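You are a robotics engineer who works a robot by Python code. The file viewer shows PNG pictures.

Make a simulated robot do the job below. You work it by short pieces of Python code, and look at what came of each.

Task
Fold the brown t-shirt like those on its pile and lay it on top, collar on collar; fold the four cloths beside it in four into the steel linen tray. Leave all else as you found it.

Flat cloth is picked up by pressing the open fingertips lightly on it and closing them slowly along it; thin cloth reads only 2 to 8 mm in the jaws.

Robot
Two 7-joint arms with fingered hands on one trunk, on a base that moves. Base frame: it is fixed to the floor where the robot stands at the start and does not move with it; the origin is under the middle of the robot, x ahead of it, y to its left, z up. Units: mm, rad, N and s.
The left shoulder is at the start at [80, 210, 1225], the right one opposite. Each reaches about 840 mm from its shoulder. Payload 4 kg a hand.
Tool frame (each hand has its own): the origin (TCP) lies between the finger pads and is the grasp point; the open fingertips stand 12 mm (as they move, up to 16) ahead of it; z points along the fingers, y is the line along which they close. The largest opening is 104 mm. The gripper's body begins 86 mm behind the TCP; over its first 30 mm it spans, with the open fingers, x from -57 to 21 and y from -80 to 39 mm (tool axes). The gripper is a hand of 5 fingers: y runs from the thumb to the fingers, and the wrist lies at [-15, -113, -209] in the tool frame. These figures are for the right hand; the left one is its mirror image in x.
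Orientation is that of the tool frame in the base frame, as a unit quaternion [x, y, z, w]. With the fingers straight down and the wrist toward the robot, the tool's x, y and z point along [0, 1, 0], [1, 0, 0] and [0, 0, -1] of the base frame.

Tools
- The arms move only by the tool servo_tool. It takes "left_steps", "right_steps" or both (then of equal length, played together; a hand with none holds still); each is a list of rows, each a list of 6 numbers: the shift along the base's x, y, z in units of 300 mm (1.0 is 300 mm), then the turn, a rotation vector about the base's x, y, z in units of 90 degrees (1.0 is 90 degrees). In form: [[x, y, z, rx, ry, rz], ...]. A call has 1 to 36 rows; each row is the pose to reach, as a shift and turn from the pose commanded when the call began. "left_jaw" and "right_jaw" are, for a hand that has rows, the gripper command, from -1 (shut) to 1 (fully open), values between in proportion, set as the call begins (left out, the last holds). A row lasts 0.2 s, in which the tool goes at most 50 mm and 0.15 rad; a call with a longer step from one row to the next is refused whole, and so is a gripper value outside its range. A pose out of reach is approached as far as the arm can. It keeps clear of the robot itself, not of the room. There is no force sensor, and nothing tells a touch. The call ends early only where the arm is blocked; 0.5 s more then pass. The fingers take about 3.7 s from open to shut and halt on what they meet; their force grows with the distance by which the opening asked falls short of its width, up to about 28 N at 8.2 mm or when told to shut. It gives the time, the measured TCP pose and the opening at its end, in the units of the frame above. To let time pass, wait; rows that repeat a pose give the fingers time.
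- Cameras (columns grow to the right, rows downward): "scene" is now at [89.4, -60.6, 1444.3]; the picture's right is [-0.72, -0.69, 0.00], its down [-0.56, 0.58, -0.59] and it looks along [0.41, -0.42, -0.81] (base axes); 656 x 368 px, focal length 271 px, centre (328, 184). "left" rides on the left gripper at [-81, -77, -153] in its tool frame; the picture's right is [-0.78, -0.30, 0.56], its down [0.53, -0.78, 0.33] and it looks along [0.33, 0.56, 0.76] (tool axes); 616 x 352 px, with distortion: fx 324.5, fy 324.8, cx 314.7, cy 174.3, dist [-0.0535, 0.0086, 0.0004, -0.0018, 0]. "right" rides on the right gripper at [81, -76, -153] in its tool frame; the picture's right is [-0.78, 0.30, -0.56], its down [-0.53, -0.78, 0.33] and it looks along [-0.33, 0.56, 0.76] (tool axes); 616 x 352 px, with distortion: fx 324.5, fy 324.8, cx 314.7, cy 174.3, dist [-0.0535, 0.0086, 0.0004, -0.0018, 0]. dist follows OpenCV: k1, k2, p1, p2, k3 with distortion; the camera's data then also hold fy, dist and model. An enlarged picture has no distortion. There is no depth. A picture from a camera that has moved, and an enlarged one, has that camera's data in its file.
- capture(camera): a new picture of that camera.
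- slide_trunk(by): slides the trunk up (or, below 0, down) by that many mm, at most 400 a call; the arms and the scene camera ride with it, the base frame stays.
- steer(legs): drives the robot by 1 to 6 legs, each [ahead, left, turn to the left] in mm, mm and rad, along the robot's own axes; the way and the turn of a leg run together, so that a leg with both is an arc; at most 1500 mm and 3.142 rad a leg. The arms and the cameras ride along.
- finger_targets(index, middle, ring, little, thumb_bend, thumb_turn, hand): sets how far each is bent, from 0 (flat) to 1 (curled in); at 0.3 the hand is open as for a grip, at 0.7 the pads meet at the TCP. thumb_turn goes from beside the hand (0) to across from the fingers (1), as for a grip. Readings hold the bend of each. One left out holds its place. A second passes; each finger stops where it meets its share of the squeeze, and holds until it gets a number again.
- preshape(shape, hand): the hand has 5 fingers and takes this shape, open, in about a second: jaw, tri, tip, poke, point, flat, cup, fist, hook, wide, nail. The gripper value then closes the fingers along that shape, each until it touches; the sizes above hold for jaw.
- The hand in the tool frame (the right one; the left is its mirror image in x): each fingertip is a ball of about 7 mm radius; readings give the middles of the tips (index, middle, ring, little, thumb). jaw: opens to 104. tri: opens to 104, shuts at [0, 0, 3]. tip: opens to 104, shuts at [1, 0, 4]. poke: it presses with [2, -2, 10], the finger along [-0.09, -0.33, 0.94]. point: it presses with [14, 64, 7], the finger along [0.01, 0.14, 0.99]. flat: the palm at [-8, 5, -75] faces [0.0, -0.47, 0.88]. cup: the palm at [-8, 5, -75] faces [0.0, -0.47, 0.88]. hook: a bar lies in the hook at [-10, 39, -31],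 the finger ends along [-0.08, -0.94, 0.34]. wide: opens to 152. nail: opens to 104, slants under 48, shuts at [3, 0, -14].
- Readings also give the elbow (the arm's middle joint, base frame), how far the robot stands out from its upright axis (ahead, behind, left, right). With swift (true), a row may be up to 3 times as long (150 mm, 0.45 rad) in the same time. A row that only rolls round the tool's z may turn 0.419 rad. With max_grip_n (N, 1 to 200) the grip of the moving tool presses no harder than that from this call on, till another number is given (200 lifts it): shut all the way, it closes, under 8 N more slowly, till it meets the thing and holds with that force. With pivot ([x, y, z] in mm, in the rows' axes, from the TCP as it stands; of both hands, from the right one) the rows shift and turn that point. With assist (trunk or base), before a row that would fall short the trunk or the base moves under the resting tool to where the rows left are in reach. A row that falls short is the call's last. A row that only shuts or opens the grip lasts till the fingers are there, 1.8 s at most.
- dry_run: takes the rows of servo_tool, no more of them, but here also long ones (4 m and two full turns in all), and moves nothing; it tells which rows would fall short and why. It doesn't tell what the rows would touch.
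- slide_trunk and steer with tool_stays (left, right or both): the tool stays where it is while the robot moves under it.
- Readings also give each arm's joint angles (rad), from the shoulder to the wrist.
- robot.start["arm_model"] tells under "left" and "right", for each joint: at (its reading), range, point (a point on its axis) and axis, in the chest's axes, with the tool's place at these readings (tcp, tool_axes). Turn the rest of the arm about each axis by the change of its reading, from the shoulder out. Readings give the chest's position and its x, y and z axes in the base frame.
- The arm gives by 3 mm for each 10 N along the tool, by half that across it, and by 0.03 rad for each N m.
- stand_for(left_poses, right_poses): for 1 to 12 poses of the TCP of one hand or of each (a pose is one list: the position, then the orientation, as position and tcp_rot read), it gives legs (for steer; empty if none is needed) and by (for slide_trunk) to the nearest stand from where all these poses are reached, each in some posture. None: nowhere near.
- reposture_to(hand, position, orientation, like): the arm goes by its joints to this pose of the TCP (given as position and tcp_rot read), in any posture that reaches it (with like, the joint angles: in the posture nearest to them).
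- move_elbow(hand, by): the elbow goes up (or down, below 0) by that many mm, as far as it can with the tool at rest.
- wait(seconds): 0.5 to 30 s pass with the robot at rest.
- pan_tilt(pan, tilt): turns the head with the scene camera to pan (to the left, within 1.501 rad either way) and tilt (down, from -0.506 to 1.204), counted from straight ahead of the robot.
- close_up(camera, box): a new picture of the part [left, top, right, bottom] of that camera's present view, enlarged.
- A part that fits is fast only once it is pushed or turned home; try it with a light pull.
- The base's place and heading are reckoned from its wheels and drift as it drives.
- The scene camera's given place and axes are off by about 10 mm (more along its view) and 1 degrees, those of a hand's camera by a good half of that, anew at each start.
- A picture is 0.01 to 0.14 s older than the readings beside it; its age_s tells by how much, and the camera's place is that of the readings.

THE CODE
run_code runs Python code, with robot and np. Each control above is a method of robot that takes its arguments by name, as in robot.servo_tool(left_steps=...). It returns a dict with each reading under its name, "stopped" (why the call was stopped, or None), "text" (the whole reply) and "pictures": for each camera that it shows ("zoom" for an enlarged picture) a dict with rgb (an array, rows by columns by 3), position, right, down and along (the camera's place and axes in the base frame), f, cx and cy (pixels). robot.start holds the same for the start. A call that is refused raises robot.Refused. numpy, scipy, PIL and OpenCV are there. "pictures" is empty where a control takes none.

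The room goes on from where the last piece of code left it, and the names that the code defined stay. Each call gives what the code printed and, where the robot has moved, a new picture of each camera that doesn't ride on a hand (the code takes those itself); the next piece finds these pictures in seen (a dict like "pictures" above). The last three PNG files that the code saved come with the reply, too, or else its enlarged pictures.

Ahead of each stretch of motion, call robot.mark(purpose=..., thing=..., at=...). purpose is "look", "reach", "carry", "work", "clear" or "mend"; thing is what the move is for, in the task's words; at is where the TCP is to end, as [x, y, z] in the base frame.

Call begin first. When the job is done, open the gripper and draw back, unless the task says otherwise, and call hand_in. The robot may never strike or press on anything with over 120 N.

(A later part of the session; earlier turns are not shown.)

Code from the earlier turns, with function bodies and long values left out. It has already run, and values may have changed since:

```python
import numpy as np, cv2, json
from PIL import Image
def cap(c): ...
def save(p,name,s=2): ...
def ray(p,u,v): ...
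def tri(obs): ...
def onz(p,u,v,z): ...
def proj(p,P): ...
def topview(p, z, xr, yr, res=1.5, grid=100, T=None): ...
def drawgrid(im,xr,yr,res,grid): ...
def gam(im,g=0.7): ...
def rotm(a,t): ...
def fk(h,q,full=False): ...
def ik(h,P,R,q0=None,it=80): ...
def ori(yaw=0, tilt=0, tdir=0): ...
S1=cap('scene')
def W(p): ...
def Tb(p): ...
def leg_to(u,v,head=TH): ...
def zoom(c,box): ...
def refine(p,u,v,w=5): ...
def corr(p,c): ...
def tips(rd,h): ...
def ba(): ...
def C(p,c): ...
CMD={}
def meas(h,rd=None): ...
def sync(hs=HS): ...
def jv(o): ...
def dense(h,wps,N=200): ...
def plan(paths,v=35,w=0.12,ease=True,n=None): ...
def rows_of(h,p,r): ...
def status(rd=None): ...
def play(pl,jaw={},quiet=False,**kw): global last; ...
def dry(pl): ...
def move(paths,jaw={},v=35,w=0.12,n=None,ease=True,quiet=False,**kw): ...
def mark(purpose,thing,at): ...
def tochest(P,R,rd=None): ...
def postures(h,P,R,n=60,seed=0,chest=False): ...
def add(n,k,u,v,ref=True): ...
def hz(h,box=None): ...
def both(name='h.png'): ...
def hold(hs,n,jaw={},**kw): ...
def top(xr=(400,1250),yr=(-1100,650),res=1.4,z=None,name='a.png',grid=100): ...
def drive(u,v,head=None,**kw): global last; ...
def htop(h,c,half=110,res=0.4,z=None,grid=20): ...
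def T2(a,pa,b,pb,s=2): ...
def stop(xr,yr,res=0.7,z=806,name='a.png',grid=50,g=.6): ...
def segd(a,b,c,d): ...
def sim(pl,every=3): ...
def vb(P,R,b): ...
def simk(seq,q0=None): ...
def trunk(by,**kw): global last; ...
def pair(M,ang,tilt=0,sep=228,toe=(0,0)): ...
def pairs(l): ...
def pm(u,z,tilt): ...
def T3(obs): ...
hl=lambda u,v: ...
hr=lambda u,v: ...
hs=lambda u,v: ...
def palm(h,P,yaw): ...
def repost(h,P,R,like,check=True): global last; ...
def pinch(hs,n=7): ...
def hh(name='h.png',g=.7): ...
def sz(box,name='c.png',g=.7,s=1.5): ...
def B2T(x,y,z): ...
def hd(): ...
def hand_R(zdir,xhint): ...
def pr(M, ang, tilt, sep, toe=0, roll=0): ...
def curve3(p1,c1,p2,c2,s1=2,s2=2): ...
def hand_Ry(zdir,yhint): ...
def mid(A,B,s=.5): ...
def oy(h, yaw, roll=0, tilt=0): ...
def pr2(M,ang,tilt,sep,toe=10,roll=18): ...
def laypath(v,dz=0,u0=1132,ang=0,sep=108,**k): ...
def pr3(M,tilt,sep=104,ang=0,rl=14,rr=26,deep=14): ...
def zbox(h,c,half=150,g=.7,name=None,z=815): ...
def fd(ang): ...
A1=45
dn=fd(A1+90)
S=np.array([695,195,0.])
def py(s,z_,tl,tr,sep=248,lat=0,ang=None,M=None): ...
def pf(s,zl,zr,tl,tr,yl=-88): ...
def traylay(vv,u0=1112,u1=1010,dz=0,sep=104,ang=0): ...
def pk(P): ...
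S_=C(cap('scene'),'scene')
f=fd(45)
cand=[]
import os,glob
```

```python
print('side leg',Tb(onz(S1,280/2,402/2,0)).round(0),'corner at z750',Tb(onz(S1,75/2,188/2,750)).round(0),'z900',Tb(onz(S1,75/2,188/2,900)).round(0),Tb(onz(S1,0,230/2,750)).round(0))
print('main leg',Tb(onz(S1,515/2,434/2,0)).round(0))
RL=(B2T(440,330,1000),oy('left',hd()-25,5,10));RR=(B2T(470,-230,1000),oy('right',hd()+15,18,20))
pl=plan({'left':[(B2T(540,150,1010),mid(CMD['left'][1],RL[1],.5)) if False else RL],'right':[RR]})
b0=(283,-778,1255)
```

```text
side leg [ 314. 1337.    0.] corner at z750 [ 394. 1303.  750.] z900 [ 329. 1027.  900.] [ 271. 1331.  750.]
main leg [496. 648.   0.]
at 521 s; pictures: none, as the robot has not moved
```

```python
mark('reach','green cloth',[640,560,1000])
trunk(105)
RL=(B2T(450,330,1030),oy('left',hd()-10,5,15));RR=(B2T(480,-200,1030),oy('right',hd()+15,18,22))
pl=plan({'left':[RL],'right':[RR]},v=42)
sim(pl,3);r=dry(pl)
```

```text
left [ 899.7 -739.4 1089.3] err [-1.   0.4  0.3] [ 0.004  0.    -0.   ] open 48.6 elbow [ 561. -546. 1035.] q [ 0.04  0.81 -0.5   1.62  0.13 -1.35  0.4 ]
right [1036.2 -987.6 1006.4] err [-1.   2.9  0.5] [0.003 0.009 0.002] open 0.0 elbow [  572. -1115.  1081.] q [ 0.51  1.   -0.76  0.96  0.93 -0.73 -0.24]
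t 522.9 base [ 283. -778.] 1.0 chest z 1255.0 stopped None
0  l [ 893. -726. 1086.] e0/0.00 elb[ 275.  235. -226.] q4 1.65 q6 -1.36 | r [1024. -990. 1007.] e0/0.00 elb[ 276. -344. -181.] q4 1.02 q6 -0.74 | gap 187 3 4
3  l [ 835. -626. 1067.] e0/0.00 elb[ 214.  268. -262.] q4 1.92 q6 -1.45 | r [ 934. -983. 1015.] e0/0.00 elb[ 213. -354. -226.] q4 1.44 q6 -0.94 | gap 263 4 4
6  l [ 773. -519. 1045.] e0/0.00 elb[ 157.  277. -282.] q4 2.05 q6 -1.56 | r [ 837. -975. 1024.] e0/0.00 elb[ 147. -336. -263.] q4 1.79 q6 -1.14 | gap 320 0 0
9  l [ 727. -440. 1030.] e0/0.00 elb[ 137.  283. -286.] q4 2.02 q6 -1.67 | r [ 766. -970. 1030.] e0/0.00 elb[ 103. -300. -285.] q4 2.02 q6 -1.31 | gap 320 0 0
10 rows: every row is in reach
left fingertips at the last pose, as now bent (base frame): [[521.0, -706.0, 1036.0], [489.0, -669.0, 1075.0], [494.0, -653.0, 1080.0], [498.0, -641.0, 1086.0], [470.0, -673.0, 1020.0]]
right fingertips at the last pose, as now bent (base frame): [[328.0, -1185.0, 1030.0], [305.0, -1209.0, 1069.0], [299.0, -1226.0, 1070.0], [295.0, -1239.0, 1072.0], [308.0, -1193.0, 1068.0]]
at 523 s; pictures: scene
```

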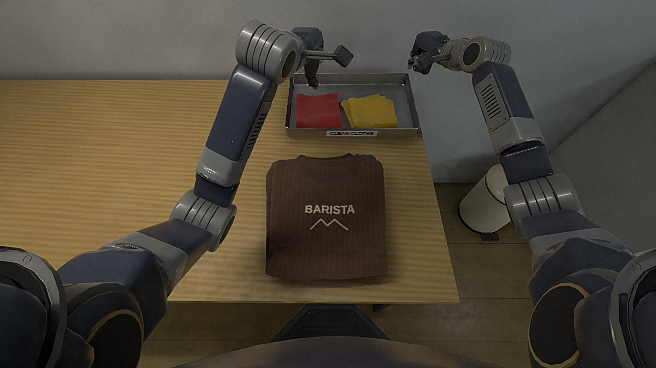

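```python
play(pl,quiet=True)
drive(235,385,0)
p=stop((430,1150),(300,760),0.7,z=815,name='a.png')
```

```text
left [ 686.9  742.3 1032. ] err [-1.9  0.7  1.6] [-0.003 -0.003 -0.001] open 48.6 elbow [378. 687. 969.] q [ 0.83  0.38 -0.14  2.02  0.76 -1.69 -0.46]
right [ 724.4  215.2 1031.5] err [-1.   3.1  1.7] [0.004 0.012 0.005] open 0.0 elbow [352. 107. 970.] q [ 1.11  0.36 -0.82  2.02  0.93 -1.34 -0.18]
t 532.3 base [239. 405.] 0.7 chest z 1255.0 stopped None
at 532 s; pictures: scene, a.png
```

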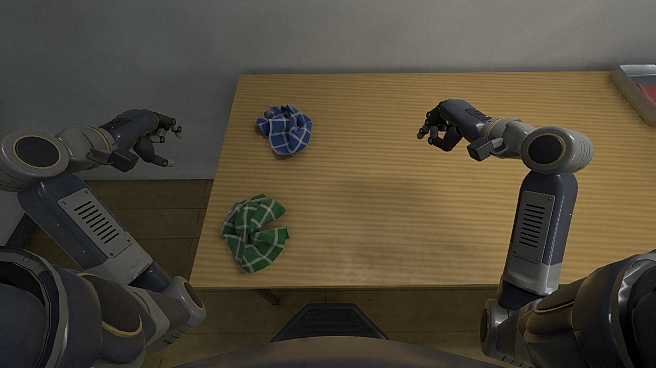

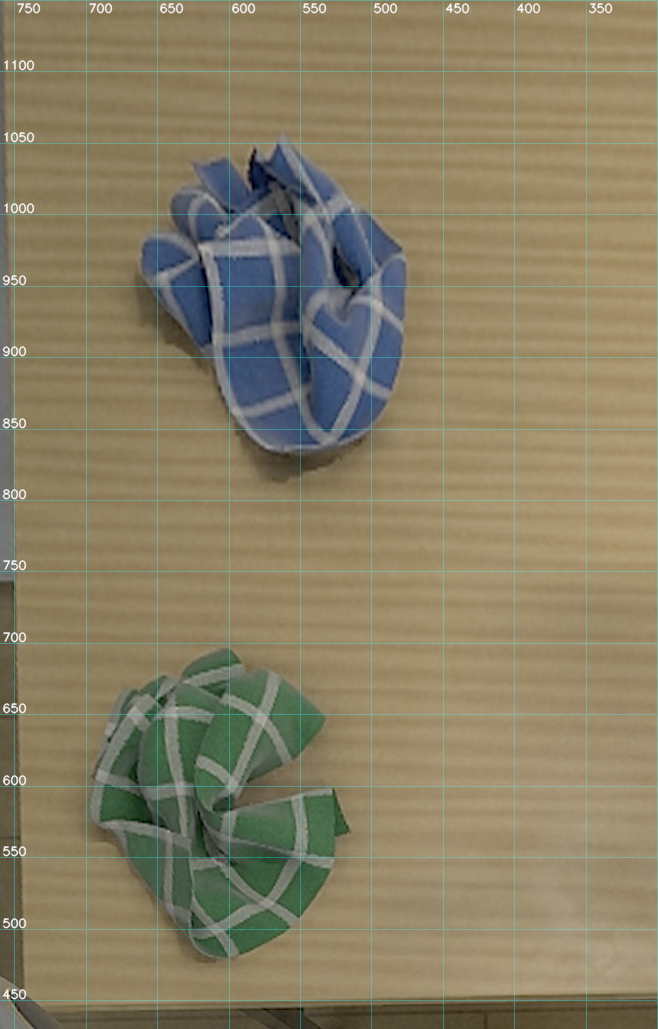

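```python
pg=sz([175,185,335,275],name='c.png',s=2,g=.6)
pb=sz([230,98,340,160],name='b.png',s=2,g=.6)
qr=zbox('right',(590,600),130,name='r.png',g=.6)
```

```text
at 532 s; pictures: c.png, b.png, r.png
```

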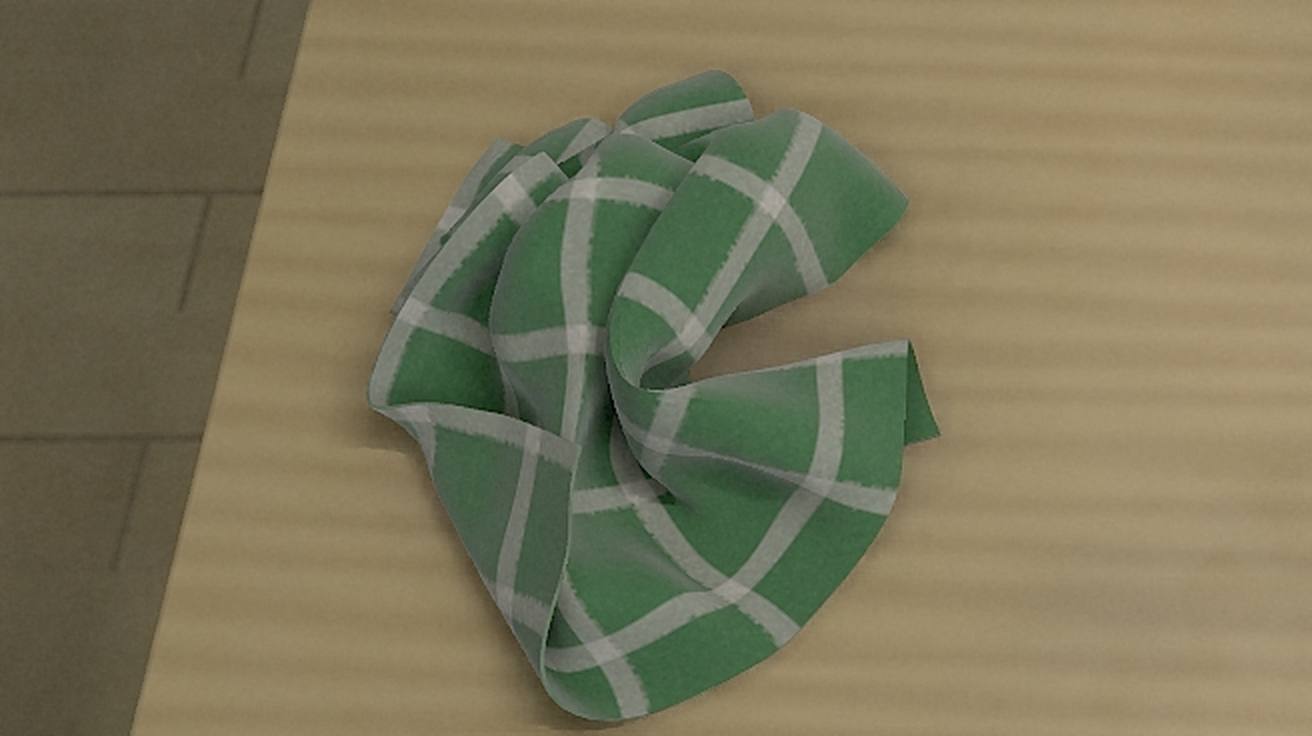

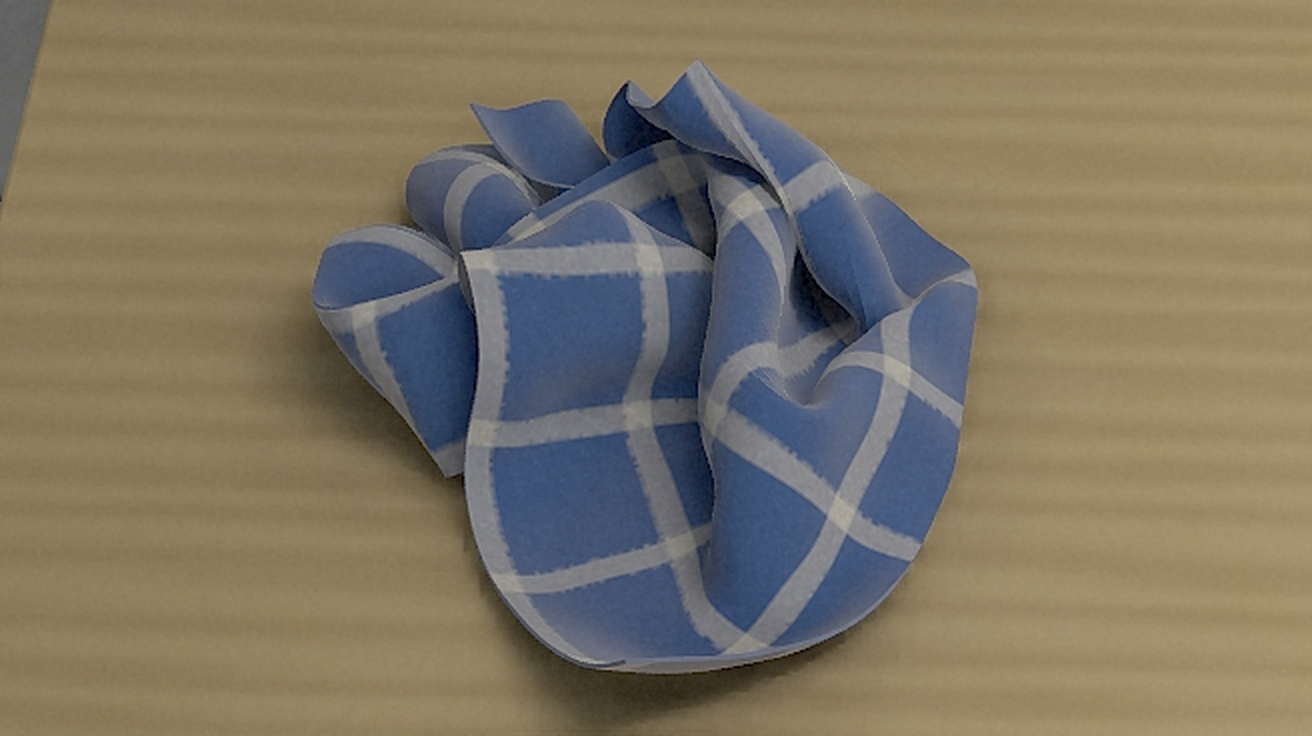

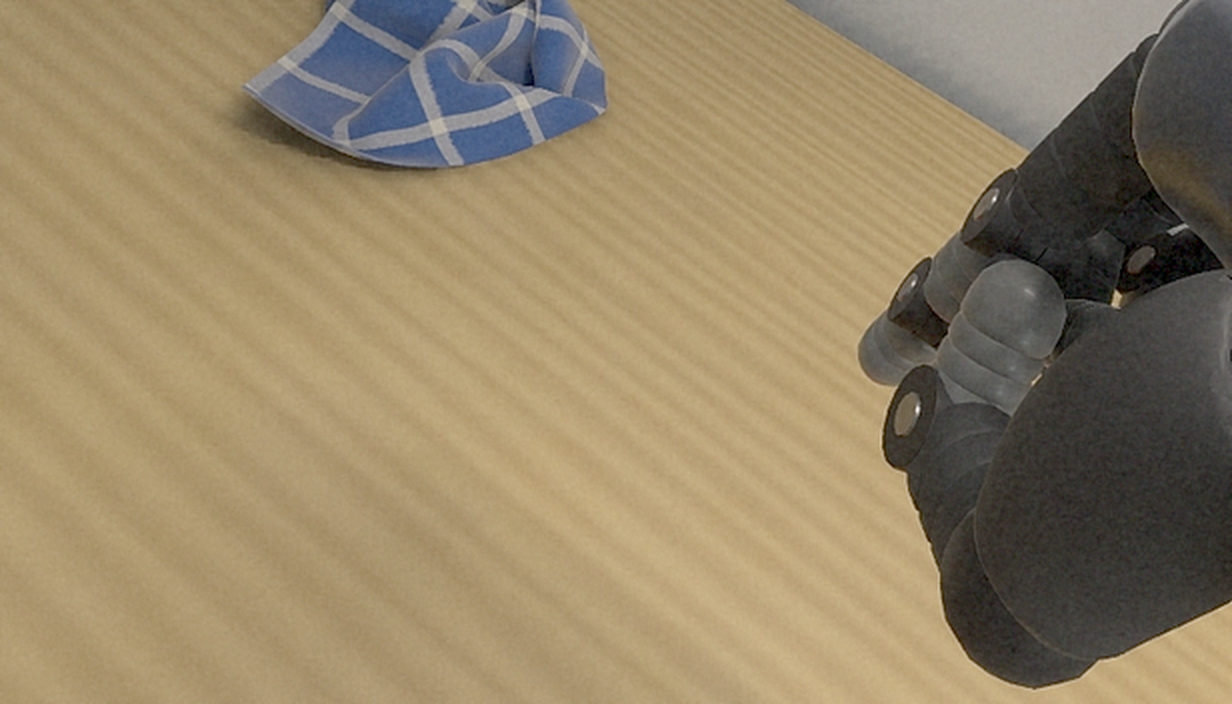

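```python
pl_=C(cap('left'),'left');pr_=C(cap('right'),'right')
Image.fromarray(gam(np.vstack([pl_['rgb'],pr_['rgb']]),.7)).save('h.png')
for z in (810,830,850,870): print(z,Tb(onz(pg,574/2,443/2,z)).round(0))
print(Tb(np.array(pl_['position'])).round(0))
print(proj(S1,W(np.array([[570,625,850.]])))*2)
```

```text
810 [565. 630. 810.]
830 [558. 623. 830.]
850 [551. 617. 850.]
870 [544. 610. 870.]
[ 555.  699. 1162.]
[[427.266 183.637]]
at 532 s; pictures: h.png
```

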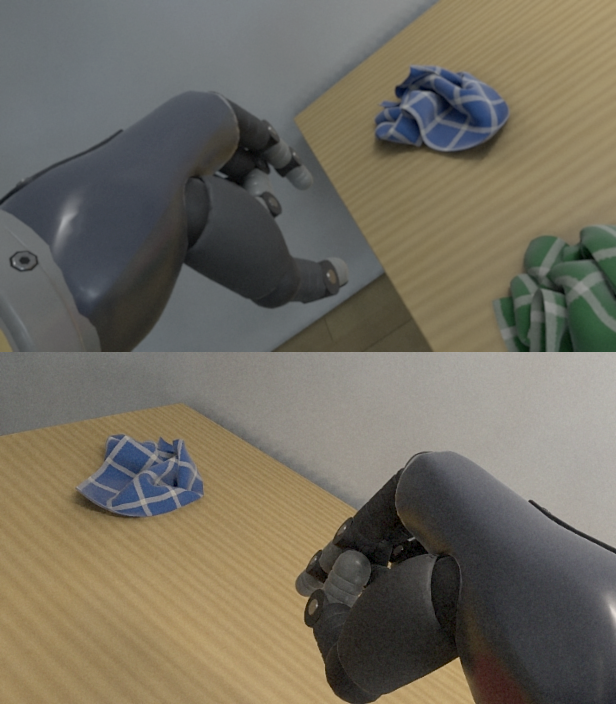

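```python
print([ (np.round(j['range'],2).tolist()) for j in robot.start['arm_model']['left']['joints']] if 'joints' in robot.start['arm_model']['left'] else robot.start['arm_model']['left'])
for yaw,roll,tilt in ((-45,0,10),(-45,-10,5),(-60,0,5),(-30,0,5)):
    print(yaw,roll,tilt)
    pl=plan({'left':[([590,640,935],oy('left',yaw,roll,tilt)),([555,622,845],oy('left',yaw,roll,tilt))]})
    sim(pl,4)
```

```text
{'at': [-0.70721, 0.67178, -0.10559, 1.85092, -0.42621, -2.00905, 0.52098], 'range': [[-1.8675, 1.8675], [-1.15192, 2.16421], [-2.56563, 2.56563], [0.03491, 2.56563], [-2.86234, 2.86234], [-2.00713, 2.00713], [-3.00197, 3.00197]], 'point': [[77.9, 211.3, 70.0], [78.1, 211.2, 0.0], [120.7, 174.7, -70.3], [209.9, 101.4, -246.9], [233.5, 69.2, -157.3], [309.2, -22.7, 8.4], [351.4, -22.7, -47.5]], 'axis': [[-0.0016, 0.001, 1.0], [-0.6497, -0.7602, -0.0003], [-0.4744, 0.4051, 0.7816], [-0.7086, -0.7025, -0.066], [-0.3708, 0.4504, -0.8122], [-0.3971, -0.8675, -0.2998], [-0.6029, 0.0002, 0.7979]], 'slides': [False, False, False, False, False, False, False], 'tcp': [422.9, -37.8, -200.7], 'tool_axes': [[0.0, 1.0, -0.0003], [1.0, 0.0, 0.0013], [0.0013, -0.0003, -1.0]]}
-45 0 10
0  l [ 680.  731. 1026.] e0/0.00 elb[ 134.  275. -288.] q4 2.04 q6 -1.70 | r [ 725.  212. 1030.] e0/0.00 elb[ 105. -297. -286.] q4 2.01 q6 -1.32 | gap 320 0 0
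4  l [608. 654. 962.] e0/0.00 elb[  74.  211. -301.] q4 2.14 q6 -1.81 | r [ 725.  212. 1030.] e0/0.00 elb[ 105. -297. -286.] q4 2.01 q6 -1.32 | gap 320 0 0
8  l [559. 623. 859.] e0/0.00 elb[  11.  134. -283.] q4 2.03 q6 -1.67 | r [ 725.  212. 1030.] e0/0.00 elb[ 105. -297. -286.] q4 2.01 q6 -1.32 | gap 306 0 0
9  l [555. 622. 845.] e0/0.00 elb[   7.  128. -280.] q4 2.00 q6 -1.64 | r [ 725.  212. 1030.] e0/0.00 elb[ 105. -297. -286.] q4 2.01 q6 -1.32 | gap 304 0 0
-45 -10 5
0  l [ 680.  731. 1027.] e0/0.00 elb[ 134.  275. -288.] q4 2.05 q6 -1.69 | r [ 725.  212. 1030.] e0/0.00 elb[ 105. -297. -286.] q4 2.01 q6 -1.32 | gap 320 0 0
4  l [610. 655. 965.] e0/0.00 elb[  64.  202. -300.] q4 2.23 q6 -1.74 | r [ 725.  212. 1030.] e0/0.00 elb[ 105. -297. -286.] q4 2.01 q6 -1.32 | gap 320 0 0
8  l [559. 623. 859.] e0/0.00 elb[ -18.  112. -267.] q4 2.14 q6 -1.48 | r [ 725.  212. 1030.] e0/0.00 elb[ 105. -297. -286.] q4 2.01 q6 -1.32 | gap 297 0 0
9  l [555. 622. 845.] e0/0.00 elb[ -23.  106. -263.] q4 2.11 q6 -1.44 | r [ 725.  212. 1030.] e0/0.00 elb[ 105. -297. -286.] q4 2.01 q6 -1.32 | gap 293 0 0
-60 0 5
0  l [ 683.  734. 1030.] e0/0.00 elb[ 139.  281. -286.] q4 2.02 q6 -1.70 | r [ 725.  212. 1030.] e0/0.00 elb[ 105. -297. -286.] q4 2.01 q6 -1.32 | gap 320 0 0
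4  l [633. 675. 995.] e0/0.00 elb[ 117.  261. -294.] q4 2.06 q6 -1.89 | r [ 725.  212. 1030.] e0/0.00 elb[ 105. -297. -286.] q4 2.01 q6 -1.32 | gap 320 0 0
8  l [582. 635. 920.] e0/0.00 elb[  76.  216. -301.] q4 2.01 q6 -1.97 | r [ 725.  212. 1030.] e0/0.00 elb[ 105. -297. -286.] q4 2.01 q6 -1.32 | gap 320 0 0
11  l [555. 622. 845.] e0/0.00 elb[  32.  162. -293.] q4 1.94 q6 -1.81 | r [ 725.  212. 1030.] e0/0.00 elb[ 105. -297. -286.] q4 2.01 q6 -1.32 | gap 315 0 0
-30 0 5
0  l [ 678.  729. 1025.] e0/0.00 elb[ 132.  273. -289.] q4 2.05 q6 -1.70 | r [ 725.  212. 1030.] e0/0.00 elb[ 105. -297. -286.] q4 2.01 q6 -1.32 | gap 320 0 0
4  l [598. 646. 948.] e0/0.00 elb[  49.  188. -298.] q4 2.23 q6 -1.72 | r [ 725.  212. 1030.] e0/0.00 elb[ 105. -297. -286.] q4 2.01 q6 -1.32 | gap 319 0 0
8  l [555. 622. 845.] e0/0.00 elb[ -22.  109. -264.] q4 2.11 q6 -1.41 | r [ 725.  212. 1030.] e0/0.00 elb[ 105. -297. -286.] q4 2.01 q6 -1.32 | gap 295 0 0
at 532 s; pictures: none, as the robot has not moved
```

```python
mark('reach','green cloth (corner)',[560,625,930])
last=robot.preshape(shape='jaw',hand='left')
pl=plan({'left':[([575,640,935],oy('left',-40,10,8))]})
r=dry(pl)
if 'every row is in reach' in r['text']:
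    play(pl,{'left':40})
    ql=zbox('left',(580,610),110,z=830,g=.6)
    pg2=sz([175,185,335,275],name='c.png',s=2,g=.6)
```

```text
6 rows: every row is in reach
left fingertips at the last pose, as now bent (base frame): [[798.0, 311.0, 943.0], [812.0, 320.0, 938.0], [825.0, 331.0, 937.0], [840.0, 345.0, 950.0], [751.0, 417.0, 926.0]]
left [573.4 640.7 936.4] err [-1.6  0.7  1.4] [-0.001 -0.006  0.002] open 39.8 elbow [306. 607. 955.] q [ 0.87  0.02 -0.16  2.08  0.89 -1.94 -0.96]
right [ 724.5  215.5 1031.5] err [-0.9  3.4  1.7] [0.004 0.012 0.005] open 0.0 elbow [353. 106. 970.] q [ 1.11  0.36 -0.82  2.02  0.93 -1.34 -0.18]
t 534.9 base [239. 405.] 0.7 chest z 1255.0 stopped None
at 535 s; pictures: scene, l.png, c.png
```

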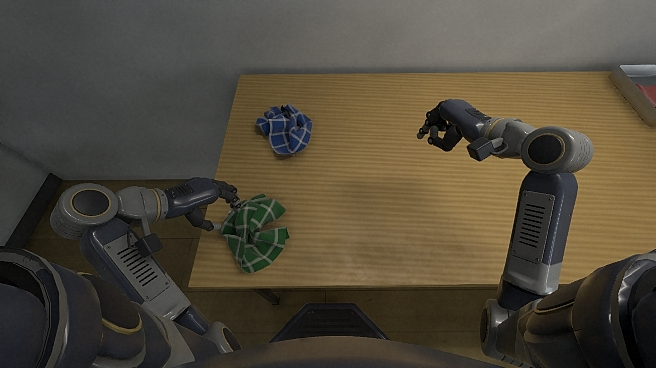

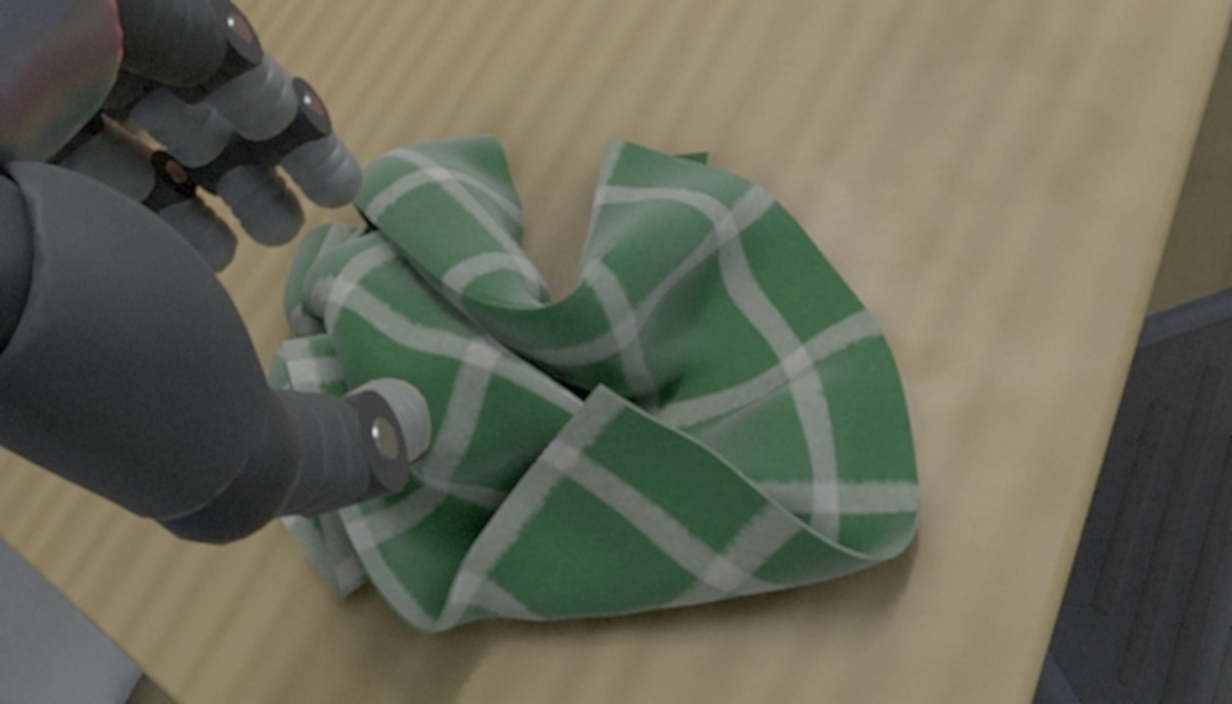

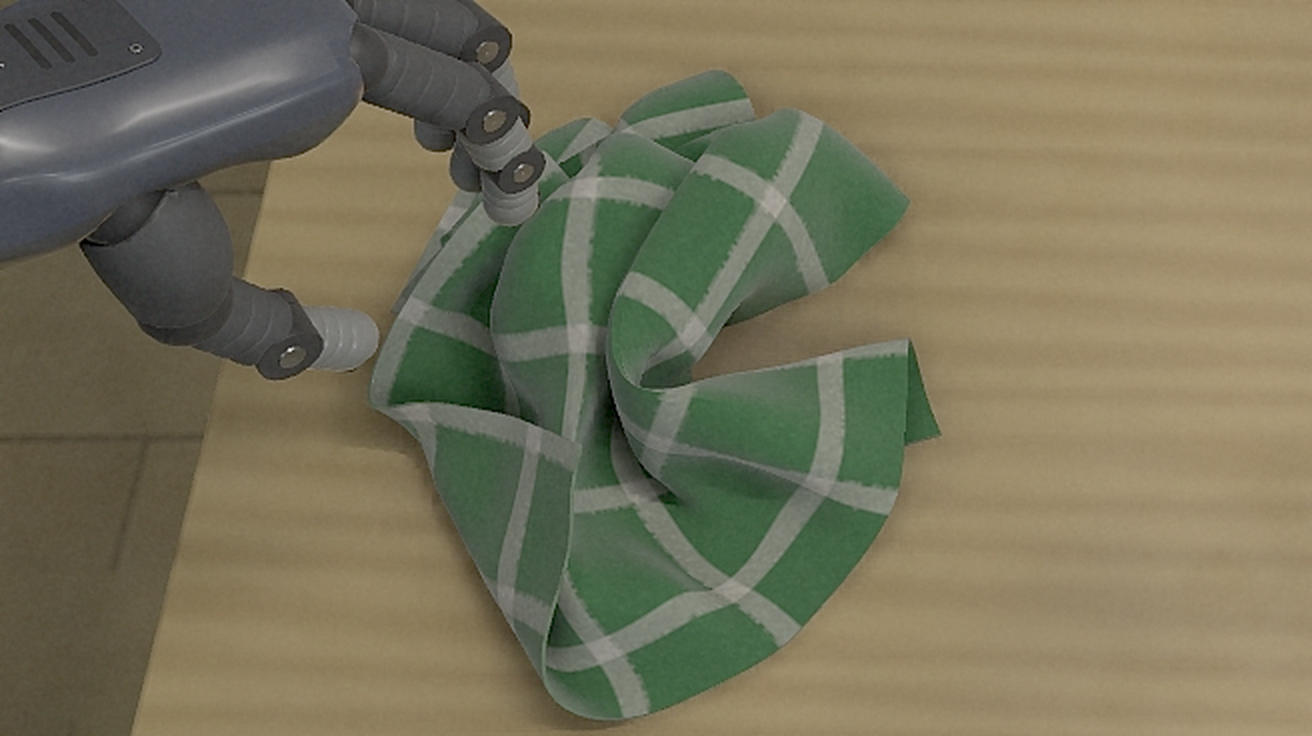

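```python
pts={'corner':((601,385),(575,443)),'x1':((562,456),(532,440)),'x2':((470,584),(418,413)),'x3':((725,577),(510,600)),'e1':((785,508),(550,615)),
'h1':((482,352),(577,340)),'h2':((642,405),(632,490)),'h3':((797,362),(727,592)),'h4':((825,497),(603,652)),'h5':((622,325),(655,440)),'fold':((622,143),(907,342)),'GB':((709,154),(940,435)),'G1':((497,138),(908,200)),'h6':((727,228),(820,485))}
G={}
for k,(a,b_) in pts.items():
    G[k],e=T3([(ql,a[0]/2,a[1]/2),(pg2,b_[0]/2,b_[1]/2)]);print(k,G[k],e)
nn=np.cross(G['x1']-G['x3'],G['x2']-G['x3']);nn/=np.linalg.norm(nn);print(nn)
print(Tb(tips(last,'left')).round(0))
```

```text
corner [551.  617.  849.1] [0.1, 0.1]
x1 [557.6 635.6 833.4] [0.3, 0.3]
x2 [569.1 676.2 823. ] [0.0, 0.0]
x3 [515.  641.1 810.2] [0.2, 0.2]
e1 [505.4 622.  829.2] [0.1, 0.1]
h1 [584.1 622.1 849.8] [0.7, 0.7]
h2 [550.6 609.2 811.8] [1.5, 1.5]
h3 [521.1 577.5 802. ] [0.6, 0.6]
h4 [501.2 611.1 807.4] [0.7, 0.7]
h5 [556.8 596.8 838.2] [0.6, 0.6]
fold [598.1 528.1 811. ] [1.2, 1.2]
GB [573.1 517.  797.7] [0.1, 0.1]
G1 [652.  533.9 800.4] [2.4, 2.4]
h6 [550.4 549.9 816.1] [0.3, 0.3]
[-0.417  0.335  0.845]
[[590. 618. 938.]
 [601. 631. 935.]
 [612. 643. 936.]
 [624. 657. 945.]
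 [553. 657. 929.]]
at 535 s; pictures: none, as the robot has not moved
```

```python
OG=oy('left',-62,-10,4)
Pg=np.array([544,626,838.])
pl=plan({'left':[(Pg+[4,1,42],OG),(Pg,OG)]},v=24)
sim(pl,3);r=dry(pl)
for t in ([-6,24,3],[11,24,4],[28,25,0],[0,-24,2]): print((Pg+OG@t).round(0))
```

```text
0  l [571. 638. 932.] e0/0.00 elb[  63.  198. -300.] q4 2.09 q6 -1.93 | r [ 725.  212. 1030.] e0/0.00 elb[ 105. -297. -286.] q4 2.01 q6 -1.32 | gap 320 0 0
3  l [550. 628. 891.] e0/0.00 elb[  22.  154. -290.] q4 2.13 q6 -1.83 | r [ 725.  212. 1030.] e0/0.00 elb[ 105. -297. -286.] q4 2.01 q6 -1.32 | gap 313 0 0
6  l [544. 626. 838.] e0/0.00 elb[   1.  132. -280.] q4 2.02 q6 -1.68 | r [ 725.  212. 1030.] e0/0.00 elb[ 105. -297. -286.] q4 2.01 q6 -1.32 | gap 305 0 0
7 rows: every row is in reach
left fingertips at the last pose, as now bent (base frame): [[741.0, 337.0, 836.0], [757.0, 339.0, 839.0], [773.0, 340.0, 845.0], [786.0, 340.0, 861.0], [742.0, 391.0, 834.0]]
[551. 602. 836.]
[565. 610. 838.]
[580. 617. 845.]
[533. 647. 834.]
at 535 s; pictures: scene
```

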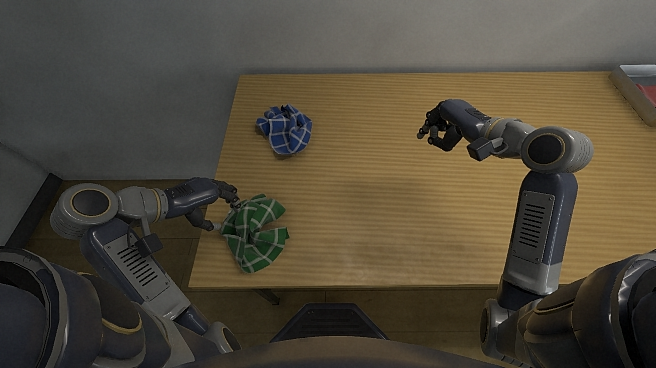

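```python
Pg=np.array([541,626,838.])
mark('reach','green cloth (corner)',Pg)
move({'left':[(Pg+[4,-1,42],OG),(Pg,OG)]},{'left':32},v=24)
print(Tb(tips(last,'left')).round(0))
ql=zbox('left',(548,620),50,z=838,g=.6)
pg2=sz([205,205,285,250],name='c.png',s=2,g=.6)
```

```text
left [538.2 626.9 839.1] err [-2.8  0.9  1.1] [-0.     0.001 -0.001] open 33.9 elbow [239. 534. 977.] q [ 0.81 -0.32 -0.1   2.04  0.71 -1.7  -1.76]
right [ 724.5  215.4 1031.4] err [-0.9  3.3  1.6] [0.004 0.012 0.005] open 0.0 elbow [353. 107. 970.] q [ 1.11  0.36 -0.82  2.02  0.93 -1.34 -0.18]
t 536.7 base [239. 405.] 0.7 chest z 1255.0 stopped None
[[544. 605. 836.]
 [559. 611. 839.]
 [572. 620. 844.]
 [583. 624. 860.]
 [528. 648. 835.]]
at 537 s; pictures: scene, l.png, c.png
```

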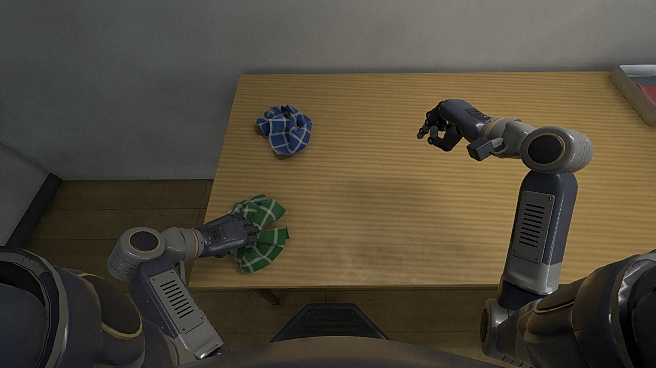

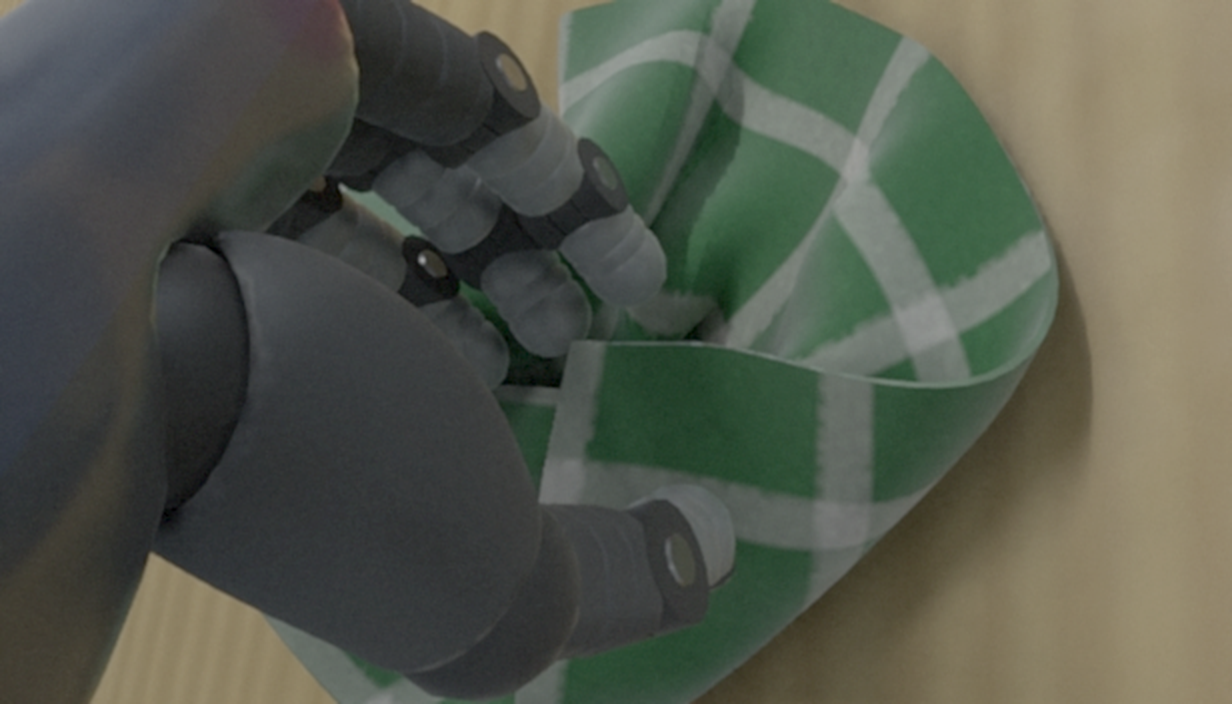

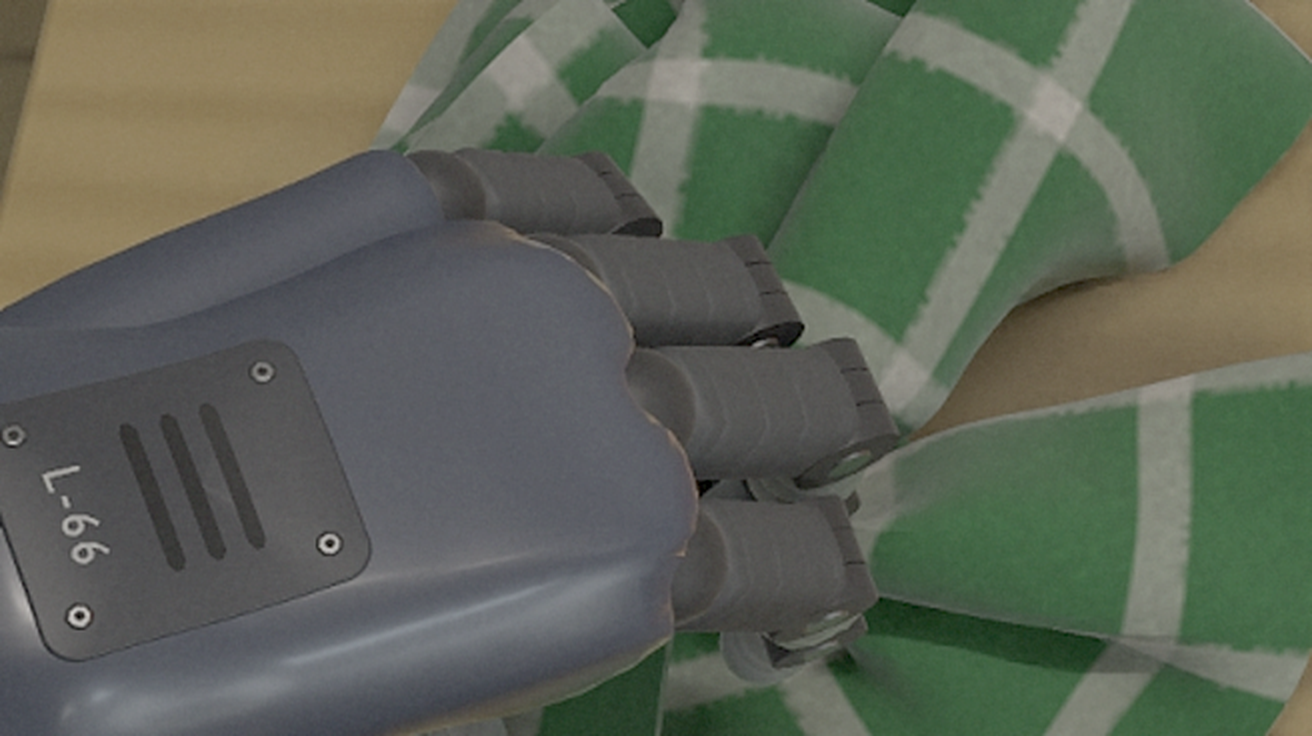

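```python
mark('work','green cloth (corner)',Pg+[3,0,60])
play(plan({'left':[(Pg+[3,1,-2],OG)]},n=7,ease=False),{'left':0},quiet=True)
print(last['left_fingertips'],last['left_opening'] if 'left_opening' in last else '')
ql=zbox('left',(545,625),50,z=838,g=.6)
```

```text
[[-5.9, 5.2, 5.2], [11.1, 4.4, 4.7], [26.8, -0.6, 0.6], [42.7, 1.4, -11.7], [-1.2, -9.0, 4.5]] 0.0
at 539 s; pictures: scene, l.png
```

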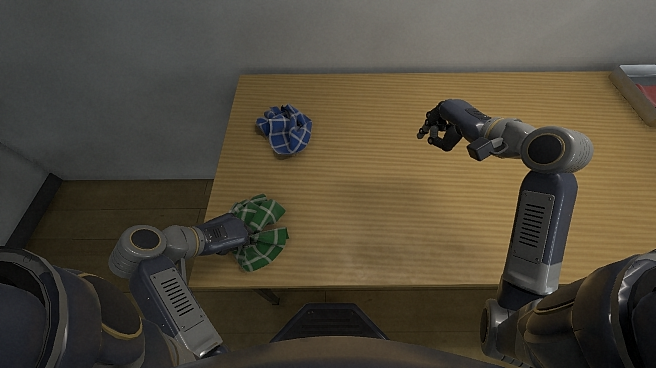

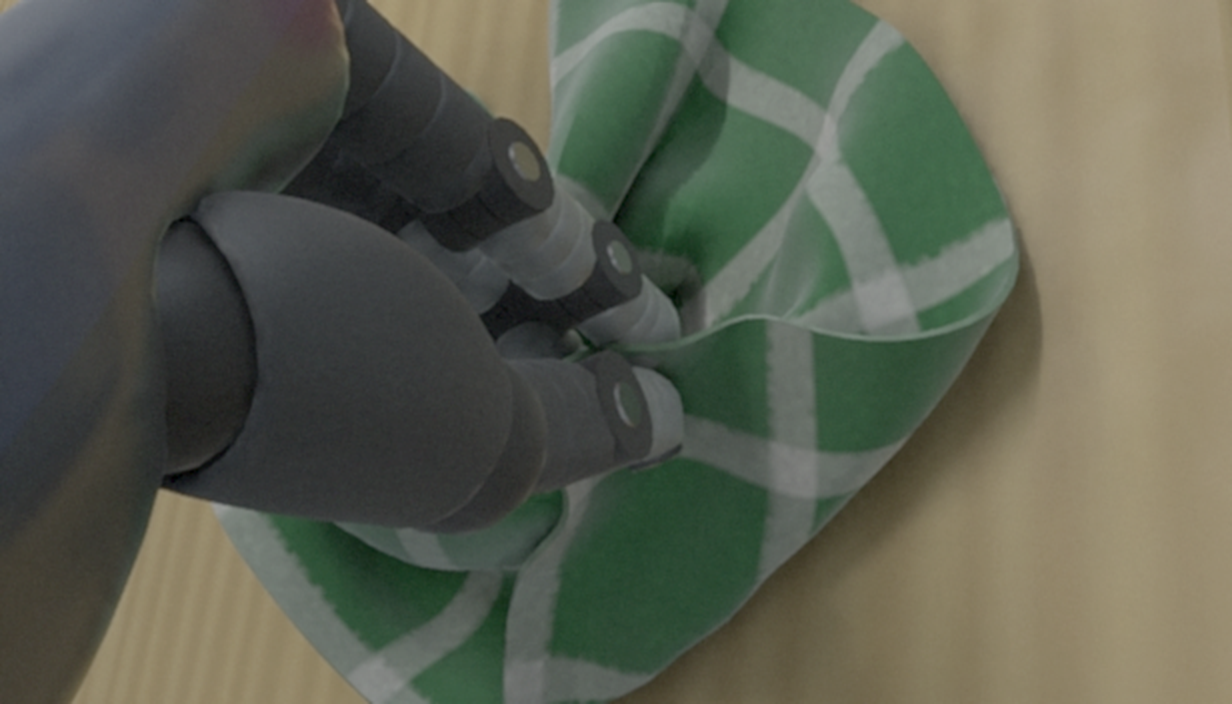

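```python
OH=oy('left',-78,-8,50)
PH=np.array([690,410,1225.])
pl=plan({'left':[([565,600,930],oy('left',-64,-10,14)),([640,490,1090],oy('left',-72,-8,36)),(PH,OH)]},v=36)
sim(pl,3);r=dry(pl)
```

```text
0  l [546. 624. 849.] e0/0.00 elb[   3.  136. -281.] q4 2.04 q6 -1.71 | r [ 725.  212. 1030.] e0/0.00 elb[ 105. -297. -286.] q4 2.01 q6 -1.32 | gap 307 0 0
3  l [566. 598. 934.] e0/0.00 elb[  31.  165. -293.] q4 2.16 q6 -1.87 | r [ 725.  212. 1030.] e0/0.00 elb[ 105. -297. -286.] q4 2.01 q6 -1.32 | gap 315 0 0
6  l [ 600.  549. 1011.] e0/0.00 elb[  72.  213. -301.] q4 2.18 q6 -1.82 | r [ 725.  212. 1030.] e0/0.00 elb[ 105. -297. -286.] q4 2.01 q6 -1.32 | gap 304 3 3
9  l [ 638.  493. 1085.] e0/0.00 elb[ 126.  253. -294.] q4 2.12 q6 -1.61 | r [ 725.  212. 1030.] e0/0.00 elb[ 105. -297. -286.] q4 2.01 q6 -1.32 | gap 243 3 3
12  l [ 669.  444. 1165.] e0/0.00 elb[ 196.  277. -269.] q4 2.03 q6 -1.42 | r [ 725.  212. 1030.] e0/0.00 elb[ 105. -297. -286.] q4 2.01 q6 -1.32 | gap 202 3 4
15  l [ 690.  410. 1225.] e0/0.00 elb[ 245.  278. -241.] q4 1.92 q6 -1.29 | r [ 725.  212. 1030.] e0/0.00 elb[ 105. -297. -286.] q4 2.01 q6 -1.32 | gap 187 3 4
16 rows: every row is in reach
left fingertips at the last pose, as now bent (base frame): [[785.0, 99.0, 1230.0], [802.0, 106.0, 1224.0], [821.0, 107.0, 1228.0], [835.0, 114.0, 1238.0], [789.0, 107.0, 1225.0]]
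at 541 s; pictures: scene
```

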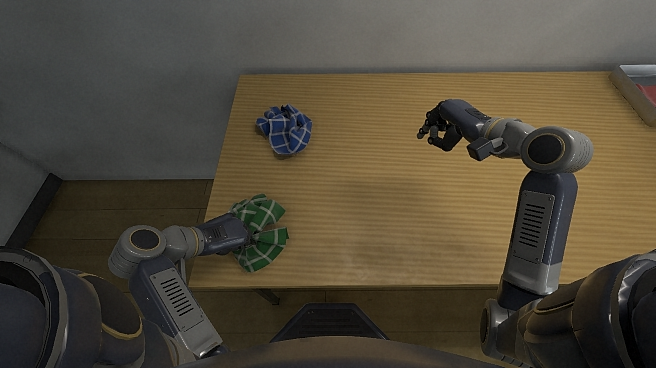

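```python
mark('work','green cloth (shake out)',PH)
play(pl,quiet=True)
last=robot.preshape(shape='jaw',hand='right')
status()
ps=sz([240,90,440,290],s=2,g=.6)
hh()
```

```text
left [ 688.5  411.4 1226.3] err [-1.5  1.4  1.3] [-0.006  0.003 -0.002] open 0.0 elbow [ 482.  686. 1013.] q [ 0.35  0.7  -0.36  1.94  1.46 -1.3  -0.58]
right [ 724.6  215.7 1031.4] err [-0.7  3.5  1.6] [0.004 0.012 0.005] open 95.6 elbow [352. 107. 970.] q [ 1.11  0.36 -0.82  2.02  0.93 -1.34 -0.18]
t 545.5 base [239. 405.] 0.7 chest z 1255.1 stopped None
at 546 s; pictures: scene, c.png, h.png
```

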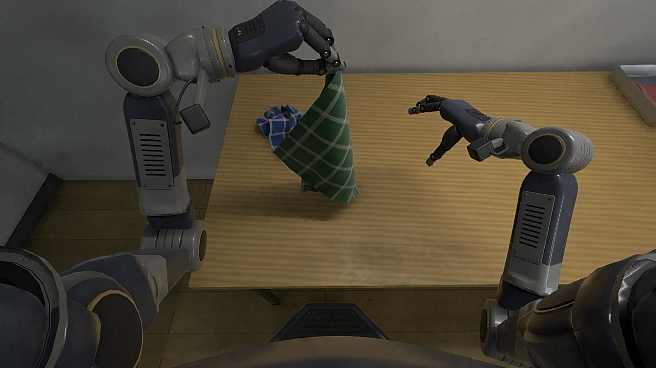

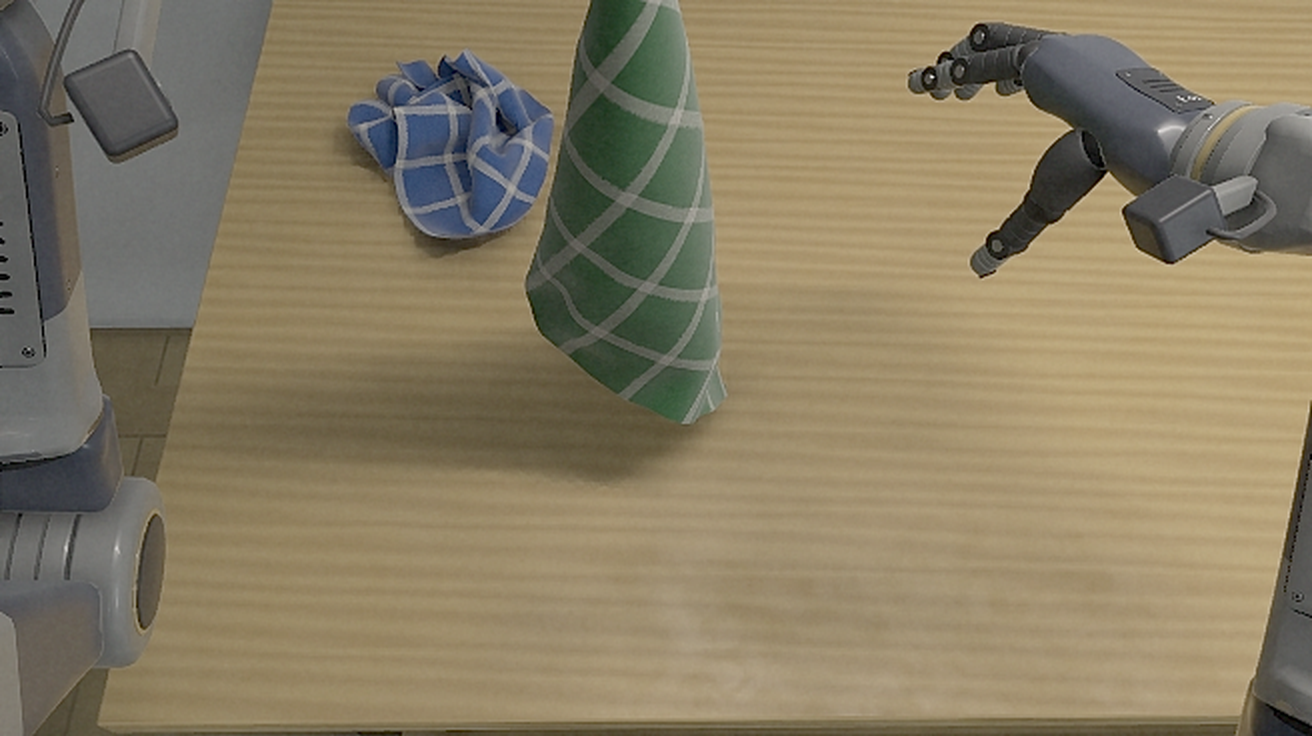

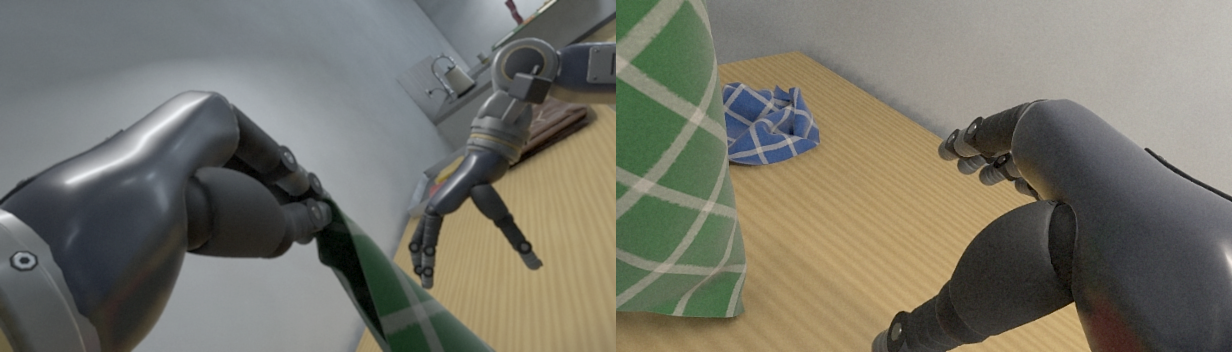

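```python
ps=sz([220,50,440,220],s=2,g=.6)
pl_=C(cap('left'),'left');Image.fromarray(gam(pl_['rgb'],.6)).resize((1232,704),Image.LANCZOS).save('l.png')
pr_=C(cap('right'),'right');Image.fromarray(gam(pr_['rgb'],.6)).resize((1232,704),Image.LANCZOS).save('r.png')
```

```text
at 549 s; pictures: c.png, l.png, r.png
```

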